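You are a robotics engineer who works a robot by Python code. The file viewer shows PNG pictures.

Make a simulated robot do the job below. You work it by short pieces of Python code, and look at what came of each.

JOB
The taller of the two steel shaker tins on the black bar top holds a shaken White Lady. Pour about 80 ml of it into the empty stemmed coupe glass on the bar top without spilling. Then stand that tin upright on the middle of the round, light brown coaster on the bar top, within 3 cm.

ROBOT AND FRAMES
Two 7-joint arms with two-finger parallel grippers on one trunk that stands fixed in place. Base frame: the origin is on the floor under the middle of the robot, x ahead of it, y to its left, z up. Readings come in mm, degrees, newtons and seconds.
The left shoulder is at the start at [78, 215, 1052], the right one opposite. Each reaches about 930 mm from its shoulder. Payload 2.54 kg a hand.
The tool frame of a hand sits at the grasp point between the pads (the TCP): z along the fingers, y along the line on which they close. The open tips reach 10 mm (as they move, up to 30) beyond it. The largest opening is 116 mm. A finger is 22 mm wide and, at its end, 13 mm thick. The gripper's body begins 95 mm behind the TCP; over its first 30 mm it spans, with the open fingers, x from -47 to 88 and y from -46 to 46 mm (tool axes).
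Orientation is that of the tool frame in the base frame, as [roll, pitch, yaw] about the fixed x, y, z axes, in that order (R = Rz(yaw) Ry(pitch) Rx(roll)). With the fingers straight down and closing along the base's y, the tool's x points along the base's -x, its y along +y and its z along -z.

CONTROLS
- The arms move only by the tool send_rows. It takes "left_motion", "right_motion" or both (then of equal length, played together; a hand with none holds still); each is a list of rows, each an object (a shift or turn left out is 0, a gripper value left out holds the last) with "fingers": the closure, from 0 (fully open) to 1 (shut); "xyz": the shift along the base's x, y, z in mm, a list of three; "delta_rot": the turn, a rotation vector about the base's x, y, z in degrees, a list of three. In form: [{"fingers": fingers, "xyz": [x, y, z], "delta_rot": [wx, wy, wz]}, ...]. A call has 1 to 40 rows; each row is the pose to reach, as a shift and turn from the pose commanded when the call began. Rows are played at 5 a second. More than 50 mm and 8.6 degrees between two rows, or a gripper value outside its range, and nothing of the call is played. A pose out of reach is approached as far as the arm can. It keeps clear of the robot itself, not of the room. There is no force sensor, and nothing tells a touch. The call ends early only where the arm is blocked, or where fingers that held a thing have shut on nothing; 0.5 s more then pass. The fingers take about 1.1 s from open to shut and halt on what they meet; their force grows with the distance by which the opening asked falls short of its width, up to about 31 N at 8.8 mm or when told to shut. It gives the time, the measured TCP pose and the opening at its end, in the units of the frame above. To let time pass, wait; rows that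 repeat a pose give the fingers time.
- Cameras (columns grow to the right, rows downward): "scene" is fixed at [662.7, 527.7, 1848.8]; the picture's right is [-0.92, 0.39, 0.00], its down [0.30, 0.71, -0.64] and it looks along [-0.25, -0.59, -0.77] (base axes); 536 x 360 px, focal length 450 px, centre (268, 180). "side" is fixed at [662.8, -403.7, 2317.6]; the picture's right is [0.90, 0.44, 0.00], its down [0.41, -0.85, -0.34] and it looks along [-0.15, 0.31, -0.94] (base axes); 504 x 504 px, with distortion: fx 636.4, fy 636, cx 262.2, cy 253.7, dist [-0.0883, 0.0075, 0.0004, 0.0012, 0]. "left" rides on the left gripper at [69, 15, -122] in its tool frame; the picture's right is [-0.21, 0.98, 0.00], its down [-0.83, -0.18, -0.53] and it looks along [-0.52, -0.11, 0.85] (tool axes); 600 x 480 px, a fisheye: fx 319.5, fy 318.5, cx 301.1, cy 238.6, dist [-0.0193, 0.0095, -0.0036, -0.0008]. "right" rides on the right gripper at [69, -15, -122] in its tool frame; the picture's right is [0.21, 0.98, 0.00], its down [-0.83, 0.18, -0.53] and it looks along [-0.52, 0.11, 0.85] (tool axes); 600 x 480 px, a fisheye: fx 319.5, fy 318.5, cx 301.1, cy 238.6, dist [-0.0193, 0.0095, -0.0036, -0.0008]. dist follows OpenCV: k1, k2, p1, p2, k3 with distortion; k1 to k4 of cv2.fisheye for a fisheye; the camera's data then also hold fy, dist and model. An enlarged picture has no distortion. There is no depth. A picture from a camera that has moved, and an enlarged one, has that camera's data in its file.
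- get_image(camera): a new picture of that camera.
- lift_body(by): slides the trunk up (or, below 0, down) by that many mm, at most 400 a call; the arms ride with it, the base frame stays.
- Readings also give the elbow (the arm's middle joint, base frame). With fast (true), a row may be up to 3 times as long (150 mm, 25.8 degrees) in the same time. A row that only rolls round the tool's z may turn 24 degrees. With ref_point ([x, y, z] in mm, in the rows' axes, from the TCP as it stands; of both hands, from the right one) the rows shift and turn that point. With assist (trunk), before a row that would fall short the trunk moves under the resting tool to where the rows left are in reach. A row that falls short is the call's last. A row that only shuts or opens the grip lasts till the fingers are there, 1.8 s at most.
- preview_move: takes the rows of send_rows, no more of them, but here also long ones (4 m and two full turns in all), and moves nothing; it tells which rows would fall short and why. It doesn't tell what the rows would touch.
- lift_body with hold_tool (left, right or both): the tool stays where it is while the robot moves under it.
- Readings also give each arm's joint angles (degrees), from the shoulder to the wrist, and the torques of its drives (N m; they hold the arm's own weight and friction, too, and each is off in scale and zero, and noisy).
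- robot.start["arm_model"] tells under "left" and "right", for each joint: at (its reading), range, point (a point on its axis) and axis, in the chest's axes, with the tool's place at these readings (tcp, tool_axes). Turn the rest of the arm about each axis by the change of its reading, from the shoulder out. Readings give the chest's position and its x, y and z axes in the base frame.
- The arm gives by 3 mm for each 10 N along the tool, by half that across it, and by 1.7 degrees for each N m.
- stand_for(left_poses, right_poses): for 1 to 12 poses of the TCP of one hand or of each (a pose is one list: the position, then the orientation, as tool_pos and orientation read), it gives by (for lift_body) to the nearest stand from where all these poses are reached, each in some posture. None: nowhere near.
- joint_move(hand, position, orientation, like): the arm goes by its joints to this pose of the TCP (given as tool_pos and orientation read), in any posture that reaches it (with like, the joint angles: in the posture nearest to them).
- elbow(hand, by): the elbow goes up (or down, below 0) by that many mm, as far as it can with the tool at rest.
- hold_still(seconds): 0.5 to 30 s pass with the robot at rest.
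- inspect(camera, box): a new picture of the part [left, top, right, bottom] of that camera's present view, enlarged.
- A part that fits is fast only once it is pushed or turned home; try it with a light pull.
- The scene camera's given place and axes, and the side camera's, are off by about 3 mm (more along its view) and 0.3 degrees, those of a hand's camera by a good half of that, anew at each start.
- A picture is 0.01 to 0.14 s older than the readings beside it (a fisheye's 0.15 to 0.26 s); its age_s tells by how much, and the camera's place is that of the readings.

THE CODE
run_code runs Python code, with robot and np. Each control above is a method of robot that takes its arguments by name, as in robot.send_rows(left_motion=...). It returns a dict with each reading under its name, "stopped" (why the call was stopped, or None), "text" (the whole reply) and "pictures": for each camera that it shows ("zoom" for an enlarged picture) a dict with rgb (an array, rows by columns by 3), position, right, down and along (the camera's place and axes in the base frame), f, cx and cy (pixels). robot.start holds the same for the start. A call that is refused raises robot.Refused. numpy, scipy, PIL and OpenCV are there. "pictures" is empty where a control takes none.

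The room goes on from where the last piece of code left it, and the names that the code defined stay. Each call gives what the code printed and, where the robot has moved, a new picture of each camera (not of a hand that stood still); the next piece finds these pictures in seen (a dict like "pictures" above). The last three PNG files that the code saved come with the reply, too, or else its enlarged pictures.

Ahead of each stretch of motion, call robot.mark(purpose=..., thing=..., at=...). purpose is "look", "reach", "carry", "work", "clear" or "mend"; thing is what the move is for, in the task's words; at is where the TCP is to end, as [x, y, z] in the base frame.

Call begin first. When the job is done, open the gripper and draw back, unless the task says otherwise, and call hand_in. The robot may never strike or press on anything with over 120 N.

Request:
begin()

```text
The code runs in /workdir/runs/start0.
time_s: 0.0
left_tool_pos: [441.1, 193.9, 1306.6]
left_orientation: [-180.0, 0.1, 180.0]
left_gripper_width: 115.8
left_joint angles: [168.4, 16.8, -145.0, 62.9, -22.6, 115.2, -156.8]
left_joint torques: [11.46, -2.15, 1.89, -6.97, 0.15, -0.17, 0.1]
left_elbow: [161.2, 303.3, 1381.3]
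right_tool_pos: [440.2, -194.0, 1306.5]
right_orientation: [-180.0, 0.0, 180.0]
right_gripper_width: 116.2
right_joint angles: [168.4, 16.9, -144.8, 62.9, -22.7, 115.2, -156.7]
right_joint torques: [10.16, -1.71, 2.97, -7.51, -0.05, 0.07, 0.19]
right_elbow: [163.1, -306.7, 1377.4]
trunk travel left (down, up): [-289.0, 0.0]
chest position: [48.0, 0.2, 1052.9]
chest axes: [[1.0, -0.0002, 0.0], [0.0002, 1.0, 0.0], [0.0, 0.0, 1.0]]
at 0 s; pictures: scene, right, left, side
```

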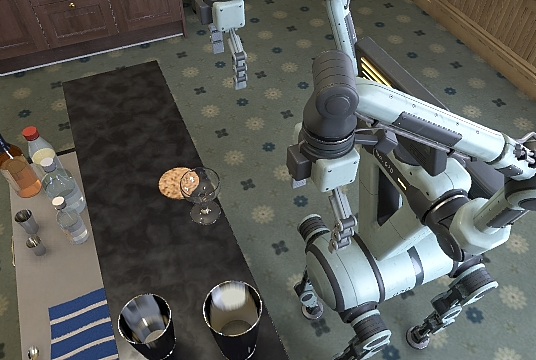

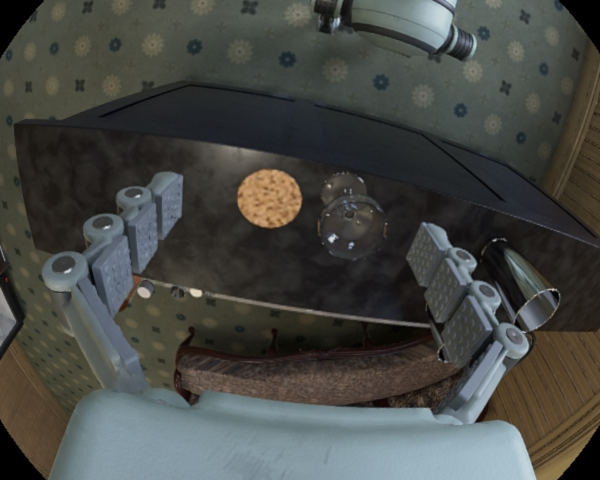

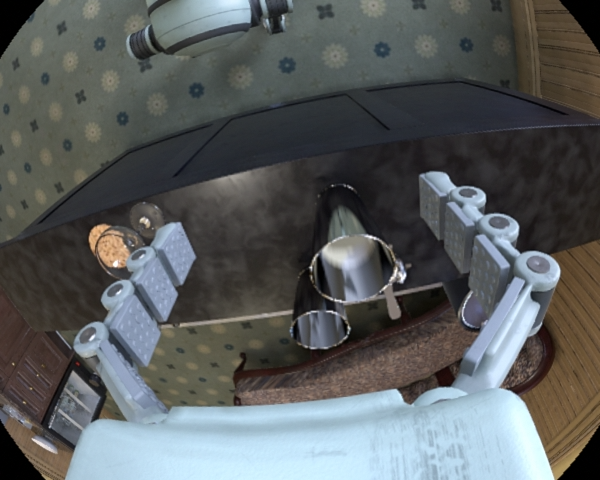

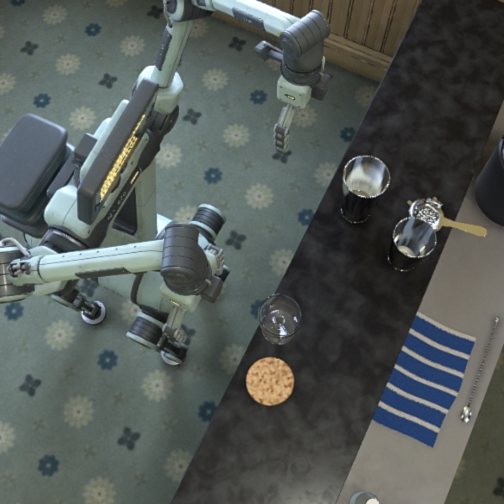

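```python
import json
S=robot.start
print(S.keys())
print(S['arm_model'])
for k,p in S['pictures'].items():
    print(k,{a:b for a,b in p.items() if a!='rgb'})
Z={}
Z['sc_tin']=robot.inspect(camera='scene',box=[180,265,290,360])['pictures']
Z['sc_gl']=robot.inspect(camera='scene',box=[145,150,245,235])['pictures']
Z['si_tin']=robot.inspect(camera='side',box=[315,140,415,240])['pictures']
for k in Z:
    print(k,Z[k].keys())
    p=Z[k]['zoom'];print(p['rgb'].shape,{a:b for a,b in p.items() if a!='rgb'})
```

```text
dict_keys(['stopped', 'text', 'time_s', 'left_tool_pos', 'left_orientation', 'left_gripper_width', 'left_joint angles', 'left_joint torques', 'left_elbow', 'right_tool_pos', 'right_orientation', 'right_gripper_width', 'right_joint angles', 'right_joint torques', 'right_elbow', 'trunk travel left (down, up)', 'chest position', 'chest axes', 'pictures', 'arm_model'])
{'left': {'at': [168.39, 16.81, -144.98, 62.88, -22.58, 115.16, -156.77], 'range': [[-66.0, 170.0], [-23.0, 147.0], [-147.0, 147.0], [2.0, 144.0], [-164.0, 164.0], [-115.0, 115.0], [-172.0, 172.0]], 'point': [[30.0, 150.6, 0.0], [30.0, 215.0, 0.0], [50.2, 245.4, 98.5], [114.1, 305.2, 328.1], [200.4, 276.5, 391.1], [392.7, 194.0, 489.5], [392.7, 194.0, 434.5]], 'axis': [[0.0, -1.0, 0.0], [-0.9795, 0.0, 0.2012], [-0.1926, -0.2892, -0.9377], [0.5145, 0.7839, -0.3475], [-0.8315, 0.3571, -0.4255], [0.3946, 0.9188, 0.0], [-0.0003, 0.0001, 1.0]], 'slides': [False, False, False, False, False, False, False], 'tcp': [392.7, 194.0, 254.5], 'tool_axes': [[-1.0, 0.0002, -0.0003], [0.0002, 1.0, -0.0001], [0.0003, -0.0001, -1.0]]}, 'right': {'at': [168.4, 16.93, -144.84, 62.94, -22.7, 115.16, -156.68], 'range': [[-66.0, 170.0], [-23.0, 147.0], [-147.0, 147.0], [2.0, 144.0], [-164.0, 164.0], [-115.0, 115.0], [-172.0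, 172.0]], 'point': [[30.0, -150.6, 0.0], [30.0, -215.0, 0.0], [50.2, -245.6, 98.4], [114.0, -305.9, 328.0], [200.3, -277.2, 391.0], [392.3, -194.4, 489.6], [392.4, -194.4, 434.6]], 'axis': [[0.0, -1.0, 0.0], [0.9796, 0.0, -0.2011], [0.1924, -0.2913, 0.9371], [-0.5162, 0.7821, 0.3491], [0.8307, 0.358, 0.4263], [-0.3958, 0.9184, -0.0001], [0.0011, 0.0004, -1.0]], 'slides': [False, False, False, False, False, False, False], 'tcp': [392.6, -194.3, 254.6], 'tool_axes': [[-1.0, 0.0002, -0.0011], [0.0002, 1.0, 0.0004], [0.0011, 0.0004, -1.0]]}}
scene {'position': array([ 662.7,  527.7, 1848.8]), 'right': array([-0.9203,  0.3913,  0.    ]), 'down': array([ 0.3011,  0.7081, -0.6387]), 'along': array([-0.2499, -0.5878, -0.7694]), 'f': 449.8, 'cx': 268.0, 'cy': 180.0, 'age_s': 0.093}
right {'position': array([ 372.6, -209.6, 1428.8]), 'right': array([-2.147e-01,  9.767e-01, -3.000e-04]), 'down': array([0.825 , 0.1816, 0.5351]), 'along': array([ 0.5227,  0.1146, -0.8448]), 'f': 319.5, 'cx': 301.1, 'cy': 238.6, 'fy': 318.5, 'dist': array([-0.0193,  0.0095, -0.0036, -0.0008]), 'model': 'fisheye', 'age_s': 0.211}
left {'position': array([ 371.1,  209. , 1428.4]), 'right': array([2.145e-01, 9.767e-01, 3.000e-04]), 'down': array([ 0.8258, -0.1814,  0.534 ]), 'along': array([ 0.5217, -0.1143, -0.8455]), 'f': 319.5, 'cx': 301.1, 'cy': 238.6, 'fy': 318.5, 'dist': array([-0.0193,  0.0095, -0.0036, -0.0008]), 'model': 'fisheye', 'age_s': 0.248}
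side {'position': array([ 662.8, -403.7, 2317.6]), 'right': array([0.8996, 0.4366, 0.    ]), 'down': array([ 0.4102, -0.8453, -0.3424]), 'along': array([-0.1495,  0.3081, -0.9395]), 'f': 636.4, 'cx': 262.2, 'cy': 253.7, 'fy': 636.0, 'dist': array([-0.0883,  0.0075,  0.0004,  0.0012,  0.    ]), 'model': 'radial', 'age_s': 0.084}
sc_tin dict_keys(['zoom'])
(360, 536, 3) {'position': array([ 662.7,  527.7, 1848.8]), 'right': array([-0.9203,  0.3913,  0.    ]), 'down': array([ 0.3011,  0.7081, -0.6387]), 'along': array([-0.2499, -0.5878, -0.7694]), 'f': 1704.4, 'cx': 393.1, 'cy': -322.1, 'age_s': 0.093}
sc_gl dict_keys(['zoom'])
(360, 536, 3) {'position': array([ 662.7,  527.7, 1848.8]), 'right': array([-0.9203,  0.3913,  0.    ]), 'down': array([ 0.3011,  0.7081, -0.6387]), 'along': array([-0.2499, -0.5878, -0.7694]), 'f': 1904.9, 'cx': 577.2, 'cy': 127.1, 'age_s': 0.093}
si_tin dict_keys(['zoom'])
(504, 504, 3) {'position': array([ 662.8, -403.7, 2317.6]), 'right': array([0.8996, 0.4366, 0.    ]), 'down': array([ 0.4102, -0.8453, -0.3424]), 'along': array([-0.1495,  0.3081, -0.9395]), 'f': 3174.9, 'cx': -263.7, 'cy': 572.3, 'age_s': 0.084}
at 0 s; pictures: 002_zoom.png, 003_zoom.png, 004_zoom.png
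```

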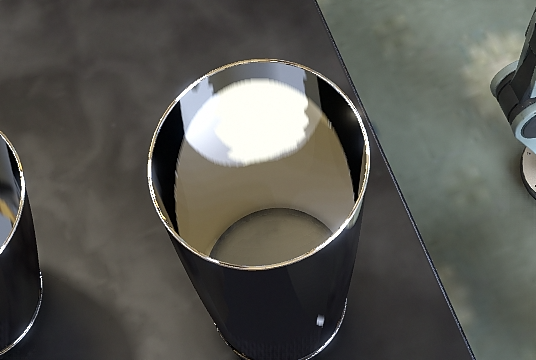

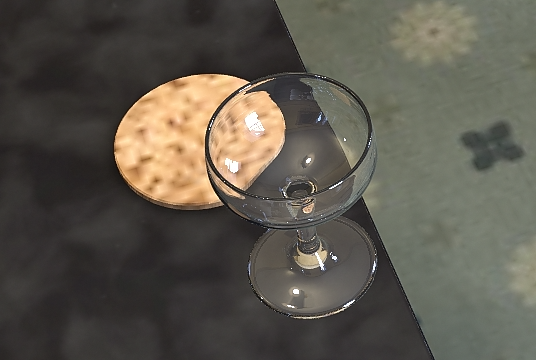

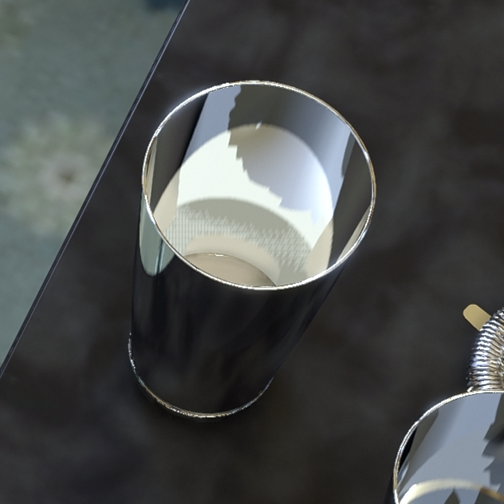

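```python
from PIL import Image
import cv2
Z={k:v['zoom'] for k,v in Z.items()}
def zoom(name,cam,box):
    Z[name]=robot.inspect(camera=cam,box=box)['pictures']['zoom']
    return Z[name]
zoom('si_gl','side',[230,285,330,415])
zoom('l_tin','left',[280,170,430,360])
zoom('r_gl','right',[225,150,400,275])
for k in ['si_gl','l_tin','r_gl']:
    p=Z[k];print(p['rgb'].shape,{a:b for a,b in p.items() if a!='rgb'})
```

```text
(504, 504, 3) {'position': array([ 662.8, -403.7, 2317.6]), 'right': array([0.8996, 0.4366, 0.    ]), 'down': array([ 0.4102, -0.8453, -0.3424]), 'along': array([-0.1495,  0.3081, -0.9395]), 'f': 2446.1, 'cx': 183.2, 'cy': -120.4, 'age_s': 0.084}
(600, 600, 3) {'position': array([ 371.1,  209. , 1428.4]), 'right': array([2.145e-01, 9.767e-01, 3.000e-04]), 'down': array([ 0.8258, -0.1814,  0.534 ]), 'along': array([ 0.5217, -0.1143, -0.8455]), 'f': 907.4, 'cx': 125.7, 'cy': 211.0, 'age_s': 0.248}
(600, 600, 3) {'position': array([ 372.6, -209.6, 1428.8]), 'right': array([-2.147e-01,  9.767e-01, -3.000e-04]), 'down': array([0.825 , 0.1816, 0.5351]), 'along': array([ 0.5227,  0.1146, -0.8448]), 'f': 1034.6, 'cx': 258.7, 'cy': 391.6, 'age_s': 0.211}
at 0 s; pictures: 005_zoom.png, 006_zoom.png, 007_zoom.png
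```

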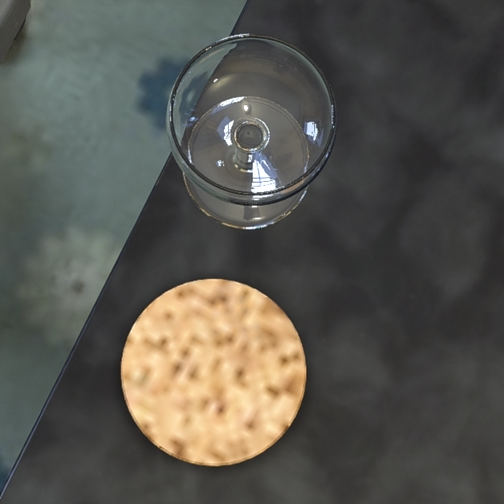

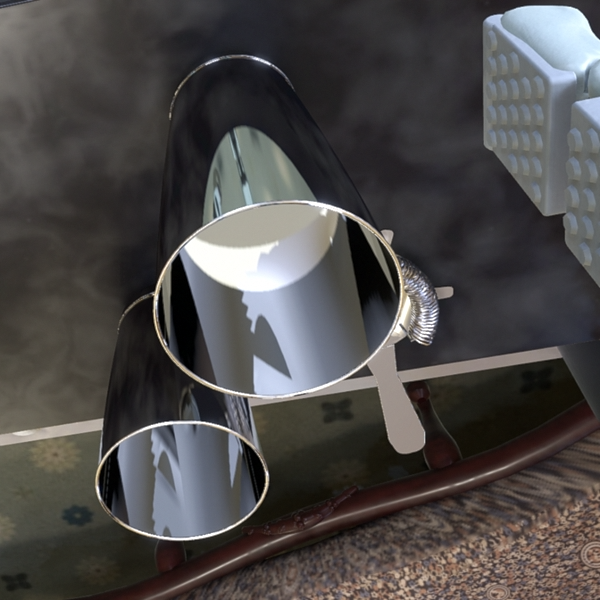

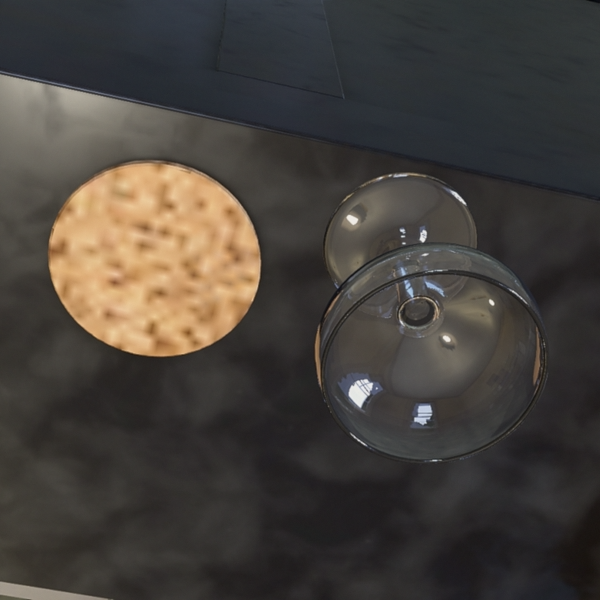

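```python
from scipy.optimize import least_squares
def ray(p,u,v):
    x=(u-p['cx'])/p['f'];y=(v-p['cy'])/p.get('fy',p['f'])
    if p.get('model')=='fisheye':
        x,y=cv2.fisheye.undistortPoints(np.array([[[x,y]]],float),np.eye(3),np.array(p['dist']))[0,0]
    elif p.get('model')=='radial':
        x,y=cv2.undistortPoints(np.array([[[x,y]]],float),np.eye(3),np.array(p['dist']))[0,0]
    d=np.array(p['along'])+x*np.array(p['right'])+y*np.array(p['down'])
    return d/np.linalg.norm(d)
def onz(p,u,v,z):
    d=ray(p,u,v);o=np.array(p['position']);return o+d*(z-o[2])/d[2]
def proj(p,X):
    X=np.atleast_2d(X)-np.array(p['position'])
    c=np.stack([X@p['right'],X@p['down'],X@p['along']],1)
    K=np.array([[p['f'],0,p['cx']],[0,p.get('fy',p['f']),p['cy']],[0,0,1]])
    if p.get('model')=='fisheye':
        return cv2.fisheye.projectPoints(c[None],np.zeros(3),np.zeros(3),K,np.array(p['dist']))[0][0]
    if p.get('model')=='radial':
        return cv2.projectPoints(c,np.zeros(3),np.zeros(3),K,np.array(p['dist']))[0][:,0]
    return np.stack([K[0,0]*c[:,0]/c[:,2]+K[0,2],K[1,1]*c[:,1]/c[:,2]+K[1,2]],1)
def fitc(obs,x0,fix={}):
    def res(q):
        q=q.copy()
        r=[]
        for i,v in fix.items(): r.append(100*(q[i]-v))
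        for k,pts in obs.items():
            for u,v in pts:
                P=onz(Z[k],u,v,q[2]);r.append(np.hypot(*(P[:2]-q[:2]))-q[3])
        return r
    s=least_squares(res,np.array(x0,float));return s.x.round(1),np.std(s.fun).round(2)
rim={'sc_tin':[(149,170),(175,100),(220,68),(270,59),(320,76),(358,115),(369,160),(355,212),(310,254),(250,268),(200,256),(163,220)],
'si_tin':[(143,175),(160,125),(205,91),(255,81),(310,95),(355,132),(375,190),(360,240),(320,277),(270,288),(220,281),(170,247)],
'l_tin':[(154,305),(175,250),(230,210),(290,201),(350,218),(395,260),(404,300),(385,345),(330,384),(265,397),(205,382),(168,347)]}
print('rim',fitc(rim,[560,220,1230,45]))
for k in rim:
    o={j:rim[j] for j in rim if j!=k};print(' w/o',k,fitc(o,[560,220,1230,45]))
foot={'sc_tin':[(347,300),(340,328),(320,350),(218,326),(232,349)],
'si_tin':[(129,345),(137,378),(165,405),(205,416),(245,405),(270,382)],
'l_tin':[(170,115),(180,86),(205,65),(240,56),(272,65),(292,87)]}
print('foot',fitc(foot,[560,220,1050,30]))
grim={'sc_gl':[(206,150),(220,108),(255,81),(298,73),(340,85),(366,114),(373,148),(358,190),(325,218),(285,227),(245,216),(216,188)],
'si_gl':[(169,110),(182,70),(215,43),(250,36),(290,47),(322,77),(336,120),(322,165),(290,192),(255,199),(215,189),(182,157)],
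'r_gl':[(321,365),(335,320),(380,283),(440,271),(495,283),(530,315),(541,360),(522,410),(480,448),(430,461),(380,450),(338,415)]}
print('grim',fitc(grim,[560,-100,1170,45]))
gfoot={'sc_gl':[(248,270),(260,297),(285,314),(310,318),(345,309),(370,286),(378,258),(368,232),(258,240)],
'si_gl':[(186,185),(200,210),(225,225),(250,229),(280,220),(300,203)],
'r_gl':[(324,245),(337,208),(365,182),(405,173),(445,185),(470,210),(477,235),(330,275)]}
print('gfoot',fitc(gfoot,[560,-100,1050,35]))
coa={'sc_gl':[(114,150),(128,112),(160,85),(205,73),(245,79),(122,176),(150,198),(185,205),(215,202)],
'si_gl':[(121,372),(138,318),(175,287),(215,279),(260,291),(293,324),(306,372),(290,423),(255,454),(213,464),(170,453),(135,420)],
'r_gl':[(49,258),(65,208),(105,172),(150,162),(205,175),(245,210),(261,262),(245,313),(205,346),(160,356),(105,342),(65,305)]}
print('coaster',fitc(coa,[560,-200,1050,50]))
liq={'sc_tin':[(178,165),(186,122),(215,93),(260,78),(300,90),(335,130),(351,180)],
'si_tin':[(165,215),(185,165),(215,135),(255,123),(295,138),(322,172),(332,215)],
'l_tin':[(186,245),(205,274),(245,291),(290,285),(322,258),(337,220)]}
print('liq',fitc(liq,[560,220,1170,40]))
```

```text
rim (array([ 595.2,  221.4, 1154.4,   47.2]), np.float64(1.09))
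 w/o sc_tin (array([ 594.9,  220.9, 1155. ,   47.2]), np.float64(1.26))
 w/o si_tin (array([ 595.5,  220.4, 1152.9,   47.4]), np.float64(0.82))
 w/o l_tin (array([ 595.6,  222.3, 1155.3,   47.1]), np.float64(0.31))
foot (array([594.7, 221. , 993.1,  34.3]), np.float64(1.13))
grim (array([ 557.7, -100.7, 1087.4,   44.3]), np.float64(3.12))
gfoot (array([ 555.8, -101.7,  981.2,   36.1]), np.float64(0.57))
coaster (array([ 588.7, -212.6,  983.8,   49.9]), np.float64(0.5))
liq (array([ 594.8,  216.7, 1158.1,   32.2]), np.float64(7.78))
at 0 s; pictures: none, as the robot has not moved
```

```python
print('foot',fitc(foot,[595,221,980,30]))
print('grim',fitc(grim,[556,-101,1100,45]))
for k in grim:
    o={j:grim[j] for j in grim if j!=k};print(' w/o',k,fitc(o,[556,-101,1100,45]))
print('liq',fitc(liq,[595,221,1100,40]))
for k in liq:
    print(k,fitc({k:liq[k]},[595,221,1100,40],fix={0:595.3,1:221.5}))
def circ(c,r,n=90,R=np.eye(3)):
    a=np.linspace(0,2*np.pi,n);return np.array(c)+ (np.stack([r*np.cos(a),r*np.sin(a),0*a],1)@R.T)
def over(p,curves,s=2):
    im=cv2.resize(np.ascontiguousarray(p['rgb']),None,fx=s,fy=s,interpolation=cv2.INTER_CUBIC)
    cols=[(255,0,0),(0,255,0),(0,128,255),(255,255,0),(255,0,255),(0,255,255)]
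    for i,c in enumerate(curves):
        for u,v in proj(p,c):
            if np.isfinite(u) and abs(u)<1e4 and abs(v)<1e4: cv2.circle(im,(int(round(u*s)),int(round(v*s))),1,cols[i%6],-1)
    return im
cur=[circ([595.3,221.5,1154.5],47.2),circ([595.3,221.5,980],31),circ([557,-101,1087],44.3),circ([556,-101.7,981],36)]
for k in ['sc_gl','si_gl','r_gl']:
    Image.fromarray(over(Z[k],cur)).save(k+'.png')
```

```text
foot (array([594.7, 221. , 993.1,  34.3]), np.float64(1.13))
grim (array([ 557.7, -100.7, 1087.4,   44.3]), np.float64(3.12))
 w/o sc_gl (array([ 556.7, -102.9, 1093. ,   42.4]), np.float64(1.05))
 w/o si_gl (array([ 558.4, -100. , 1087.6,   44.8]), np.float64(3.47))
 w/o r_gl (array([ 556.3, -101.4, 1085.3,   45.3]), np.float64(3.04))
liq (array([ 594.8,  216.7, 1158.1,   32.2]), np.float64(7.78))
sc_tin (array([ 595.3,  221.5, 1151.7,   37.6]), np.float64(1.66))
si_tin (array([ 595.3,  221.5, 1140.4,   34.1]), np.float64(1.56))
l_tin (array([ 595.3,  221.5, 1100.4,   33.2]), np.float64(1.44))
at 0 s; pictures: sc_gl.png, si_gl.png, r_gl.png
```

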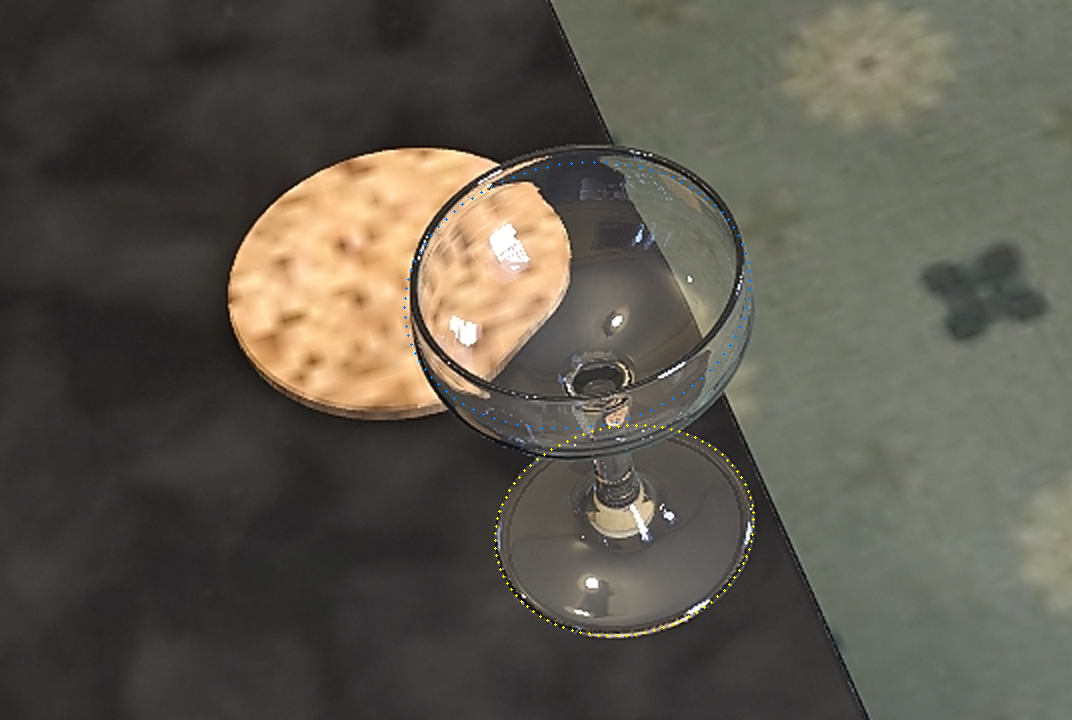

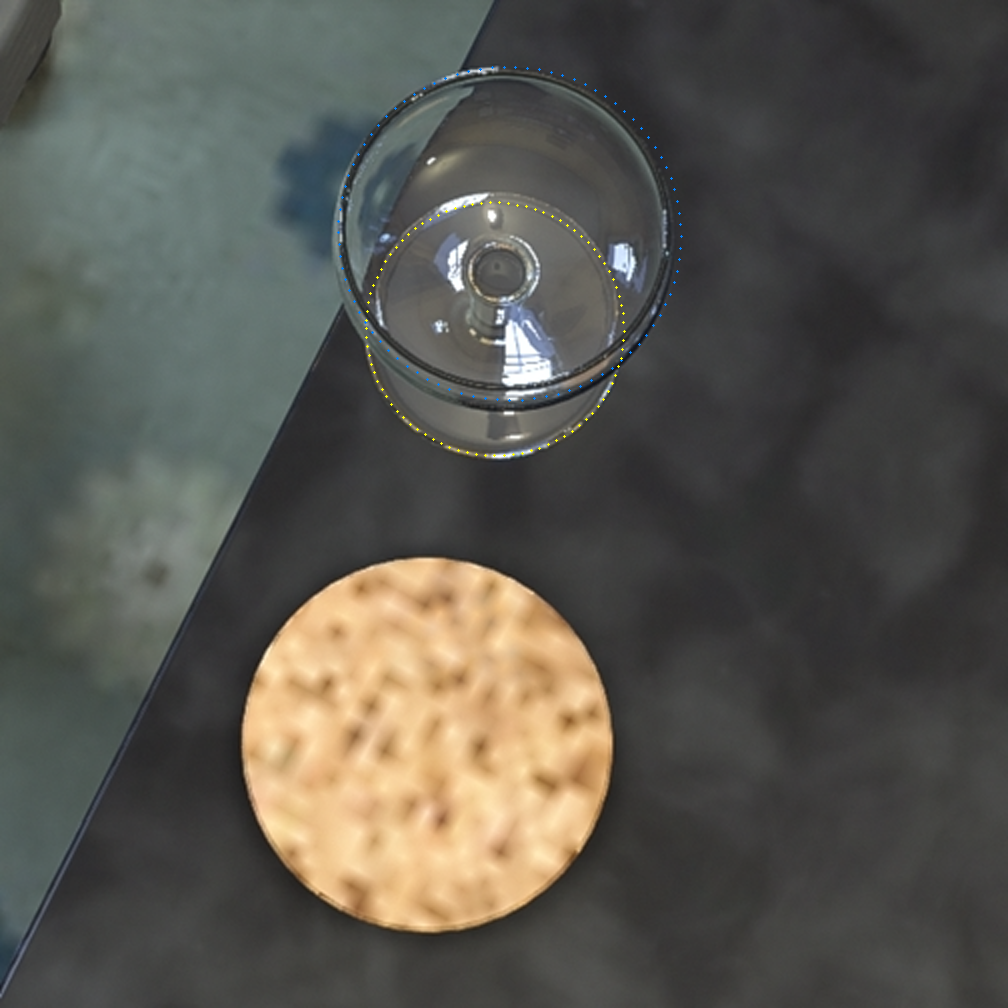

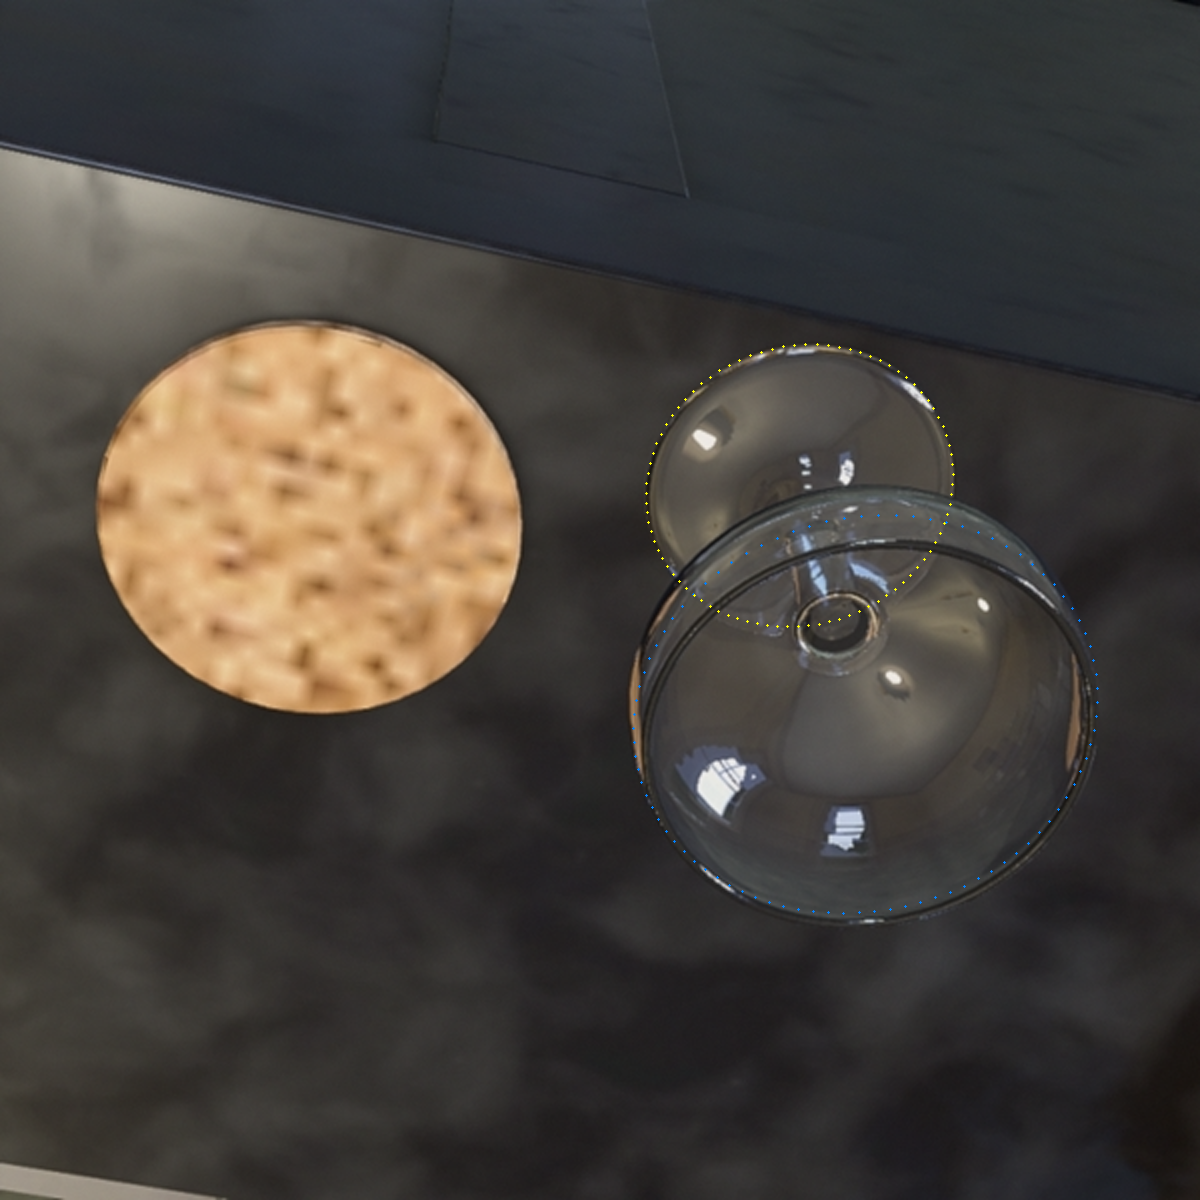

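```python
grim['sc_gl']=[(207,145),(220,108),(255,81),(298,73),(340,85),(366,114),(371,135),(358,167),(325,191),(285,199),(245,191),(216,170)]
grim['si_gl']=[(170,110),(182,70),(215,43),(250,36),(290,47),(322,77),(334,118),(322,160),(290,186),(255,194),(215,184),(183,154)]
print('grim',fitc(grim,[556,-101,1100,45]))
a1={'sc_tin':[(210,257),(225,230),(250,213),(278,208),(305,214),(332,233)]}
a2={'si_tin':[(185,257),(215,253),(245,260),(270,280)]}
a3={'si_tin':[(178,205),(215,199),(260,207),(295,232),(312,262)]}
for a in (a1,a2,a3): print(fitc(a,[595,221,1050,35],fix={0:595.6,1:222.3}))
zoom('sc_tin2','scene',[198,277,268,345])
zoom('si_tin2','side',[338,150,394,206])
zoom('l_tin2','left',[305,225,405,310])
```

```text
grim (array([ 555.9, -102.5, 1093.9,   41.8]), np.float64(0.73))
(array([ 595.6,  222.3, 1021.7,   34.1]), np.float64(0.31))
(array([ 595.6,  222.3, 1026.9,   31. ]), np.float64(0.22))
(array([ 595.6,  222.3, 1060.8,   40.6]), np.float64(0.56))
at 0 s; pictures: 008_zoom.png, 009_zoom.png, 010_zoom.png
```

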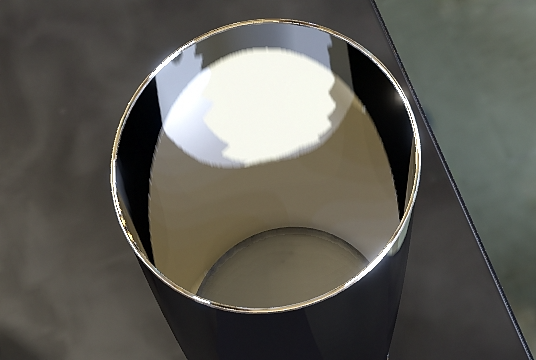

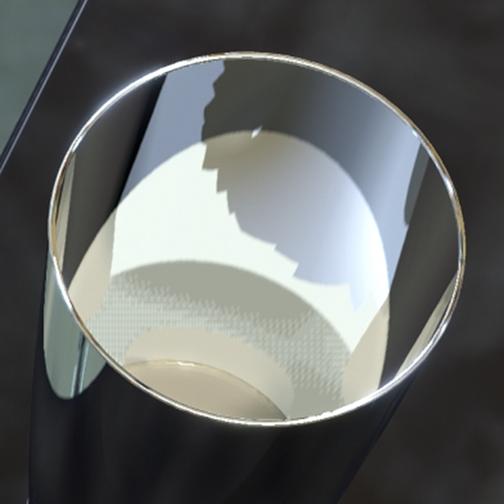

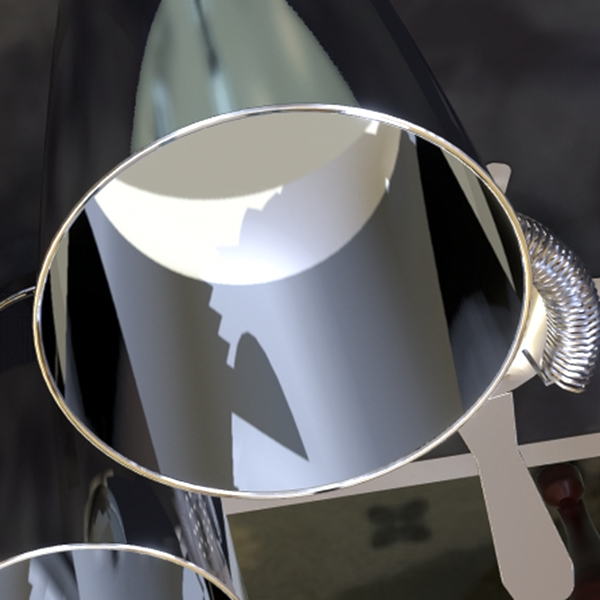

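```python
arcs={'scA':{'sc_tin2':[(198,293),(215,262),(250,236),(290,227),(330,233),(368,256)]},
'siA':{'si_tin2':[(123,365),(160,360),(200,365),(245,384),(285,417)]},
'siB':{'si_tin2':[(108,277),(150,263),(185,260),(240,269),(290,293),(330,328),(347,357)]},
'lA':{'l_tin2':[(110,177),(150,194),(200,200),(250,197),(300,180),(340,155),(368,122)]}}
ctr={}
for k in rim:
    q,e=fitc({k:rim[k]},[595,221,1155,47],fix={2:1155});ctr[k]=q;print(k,q,e)
    print('  foot',fitc({k:foot[k]},[595,221,985,32],fix={0:q[0],1:q[1]}))
for n,a in arcs.items():
    k=list(a)[0][:-1]
    print(n,fitc(a,[595,221,1050,35],fix={0:ctr[k][0],1:ctr[k][1]}))
# bar edge
for k,pts in {'sc_gl':[(275,2),(436,358)],'sc_tin':[(317,2),(475,358)],'si_gl':[(247,2),(2,482)],'si_tin':[(188,2),(2,372)],'r_gl':[(2,73),(598,200)]}.items():
    for z in (975,980,985):
        print(k,z,[onz(Z[k],*q,z).round(1) for q in pts])
for k in rim:
    c=ctr[k]
    cur=[circ([c[0],c[1],z],r) for z,r in [(1155,47.2),(980,31),(980,33)]]
    Image.fromarray(over(Z[k],cur)).save(k+'.png')
```

```text
sc_tin [ 595.3  222.2 1155.    47.1] 0.26
  foot (array([595.3, 222.2, 990.5,  33.7]), np.float64(0.54))
si_tin [ 595.9  222.4 1155.    47.2] 0.18
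  foot (array([595.9, 222.4, 991.4,  33.9]), np.float64(0.29))
l_tin [ 594.1  219.6 1155.    47.1] 0.67
  foot (array([594.1, 219.6, 992.1,  34. ]), np.float64(0.29))
scA (array([ 595.3,  222.2, 1017.5,   35.7]), np.float64(0.45))
siA (array([ 595.9,  222.4, 1012.1,   37.6]), np.float64(0.09))
siB (array([ 595.9,  222.4, 1060.3,   41.4]), np.float64(0.41))
lA (array([ 594.1,  219.6, 1054.1,   43.3]), np.float64(0.42))
sc_gl 975 [array([ 514.1, -308.8,  975. ]), array([512.9, -20.2, 975. ])]
sc_gl 980 [array([ 515., -304.,  980.]), array([513.7, -17.1, 980. ])]
sc_gl 985 [array([ 515.8, -299.2,  985. ]), array([514.6, -13.9, 985. ])]
sc_tin 975 [array([514. ,  66.1, 975. ]), array([514.3, 283.3, 975. ])]
sc_tin 980 [array([514.9,  68.7, 980. ]), array([515.1, 284.7, 980. ])]
sc_tin 985 [array([515.7,  71.4, 985. ]), array([516. , 286.1, 985. ])]
si_gl 975 [array([514.7, -14.7, 975. ]), array([ 511.8, -315.1,  975. ])]
si_gl 980 [array([515.3, -16.1, 980. ]), array([ 512.4, -315.4,  980. ])]
si_gl 985 [array([515.8, -17.6, 985. ]), array([ 513. , -315.7,  985. ])]
si_tin 975 [array([517.2, 394.6, 975. ]), array([516.4, 178.4, 975. ])]
si_tin 980 [array([517.8, 391.6, 980. ]), array([516.9, 176.2, 980. ])]
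si_tin 985 [array([518.3, 388.7, 985. ]), array([517.5, 174.1, 985. ])]
r_gl 975 [array([ 517.3, -292.2,  975. ]), array([516.6, -16.7, 975. ])]
r_gl 980 [array([ 515.7, -291.2,  980. ]), array([515. , -18.8, 980. ])]
r_gl 985 [array([ 514.1, -290.3,  985. ]), array([513.4, -20.9, 985. ])]
at 0 s; pictures: sc_tin.png, si_tin.png, l_tin.png
```

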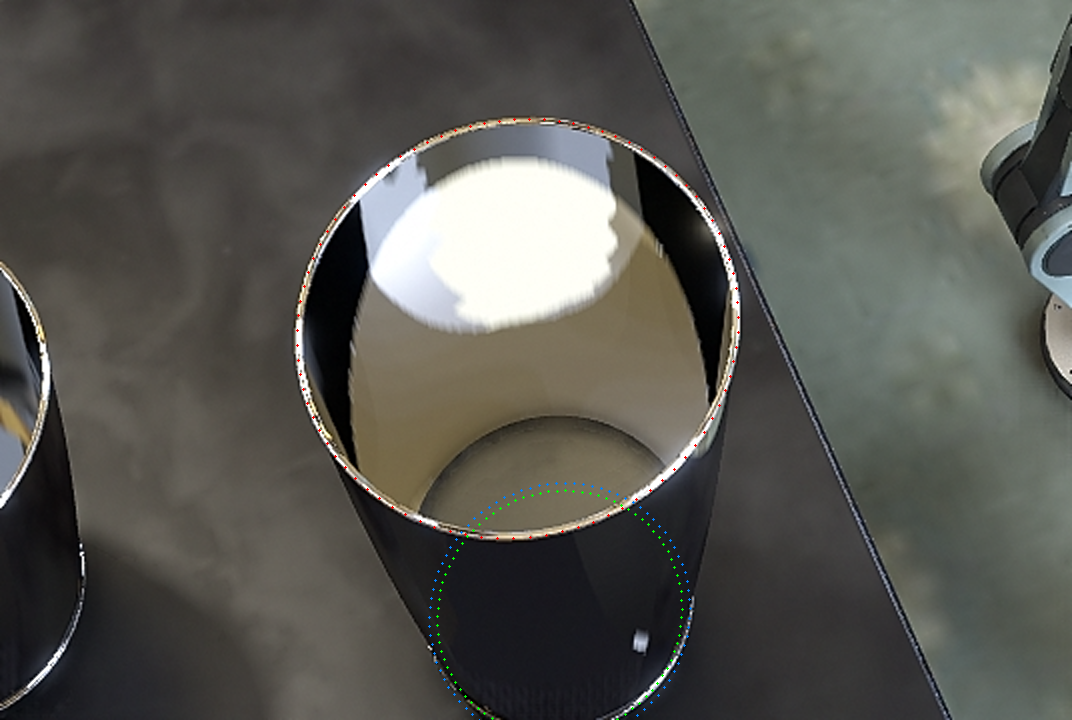

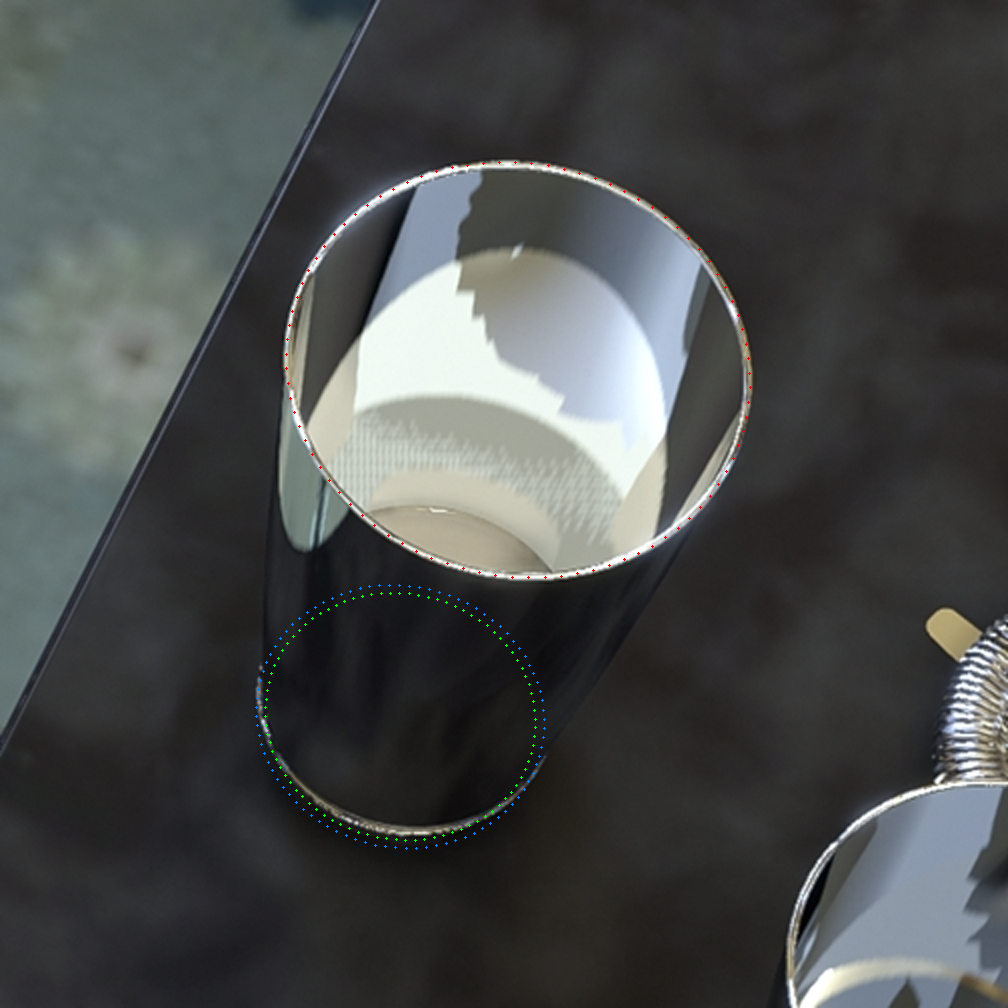

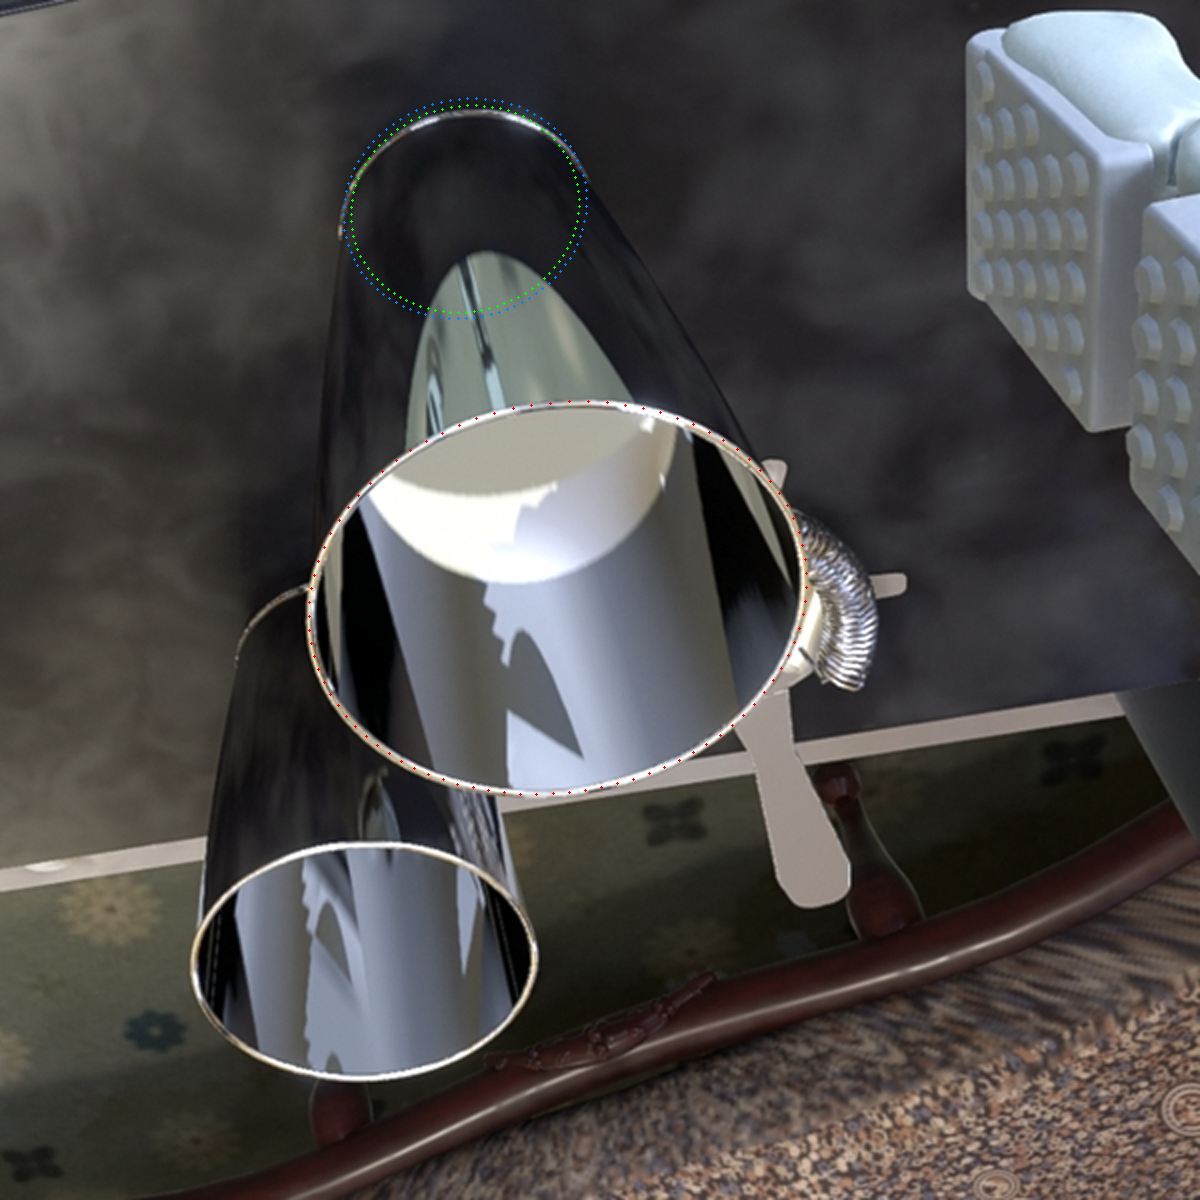

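```python
from scipy.spatial.transform import Rotation as Ro, Slerp
def Rof(o): return Ro.from_euler('xyz',o,degrees=True).as_matrix()
P0=np.array(S['left_tool_pos']);R0=Rof(S['left_orientation'])
def rect(p,P,R,x=11,s=4):
    ys=np.arange(-110,110,1/s);zs=np.arange(40,-120,-1/s)
    Y,Zz=np.meshgrid(ys,zs)
    T=np.stack([x+0*Y,Y,Zz],-1).reshape(-1,3)@R.T+P
    uv=proj(p,T).reshape(Y.shape+(2,)).astype(np.float32)
    im=cv2.remap(np.ascontiguousarray(p['rgb']),uv[...,0],uv[...,1],cv2.INTER_CUBIC)
    for y in range(-100,101,20):
        cv2.line(im,((y+110)*s,0),((y+110)*s,im.shape[0]),(255,255,0),1);cv2.putText(im,str(y),((y+110)*s+2,12),0,0.4,(255,0,0))
    for z in range(-100,41,20):
        cv2.line(im,(0,(40-z)*s),(im.shape[1],(40-z)*s),(255,255,0),1);cv2.putText(im,str(z),(2,(40-z)*s-2),0,0.4,(255,0,0))
    return im
Image.fromarray(rect(S['pictures']['left'],P0,R0)).save('rect.png')
Image.fromarray(zoom('sc_rh','scene',[180,0,290,100])['rgb']).save('a.png')
Image.fromarray(zoom('si_lh','side',[230,10,370,160])['rgb']).save('b.png')
def Rh(yaw,tilt=0,up=True,pitch=0):
    B=np.array([[0,0,1],[0,-1,0],[1,0,0]],float) if up else np.array([[0,0,1],[0,1,0],[-1,0,0]],float)
    return (Ro.from_euler('z',yaw,degrees=True)*Ro.from_euler('x',tilt,degrees=True)*Ro.from_euler('y',pitch,degrees=True)).as_matrix()@B
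def row(P,R,Pc,Rc,f=None):
    d={'xyz':[float(v) for v in (np.array(P)-Pc)],'delta_rot':[float(v) for v in Ro.from_matrix(R@Rc.T).as_rotvec(degrees=True)]}
    if f is not None:d['fingers']=float(f)
    return d
for up in (True,False):
  for yaw in (-30,-15):
    a=np.array([np.cos(np.radians(yaw)),np.sin(np.radians(yaw)),0]);l=np.array([-a[1],a[0],0])
    T=np.array([595,221,1111.]);G=np.array([556,-102,0.])
    W=[(T-80*a,Rh(yaw,0,up)),(T,Rh(yaw,0,up)),(T+[0,0,30],Rh(yaw,0,up)),(G+130*l+[0,0,1145],Rh(yaw,0,up)),(G+75*l+[0,0,1150],Rh(yaw,83,up)),(G+120*l+[0,0,1165],Rh(yaw,0,up)),([670,-102,1165],Rh(-15,0,up)),([589,-213,1165],Rh(0,0,up)),([589,-213,1115],Rh(0,0,up)),([500,-213,1125],Rh(0,0,up))]
    r=robot.preview_move(left_motion=[row(P,R,P0,R0) for P,R in W])
    print(up,yaw,r['text'])
print(r)
```

```text
True -30 left hand would fall short: row 8 (row 8: the arm is stretched; short by 86.0 mm and 222.0 degrees; another posture of the arm reaches the last pose; with assist the robot looks for a place from which the rows are in reach)
True -15 left hand would fall short: row 1, 8 (row 1: joint 4 at its end (1 is at the shoulder); short by 10.0 mm and 8.0 degrees; another posture of the arm reaches the last pose; with assist the robot looks for a place from which the rows are in reach)
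False -30 every row is in reach
False -15 left hand would fall short: row 1 (row 1: joint 4 at its end (1 is at the shoulder); short by 24.0 mm and 10.0 degrees; another posture of the arm reaches the last pose; with assist the robot looks for a place from which the rows are in reach)
{'stopped': None, 'text': 'left hand would fall short: row 1 (row 1: joint 4 at its end (1 is at the shoulder); short by 24.0 mm and 10.0 degrees; another posture of the arm reaches the last pose; with assist the robot looks for a place from which the rows are in reach)', 'left hand would fall short': 'row 1 (row 1: joint 4 at its end (1 is at the shoulder); short by 24.0 mm and 10.0 degrees; another posture of the arm reaches the last pose; with assist the robot looks for a place from which the rows are in reach)', 'pictures': {}}
at 0 s; pictures: scene, side, rect.png, a.png, b.png
```

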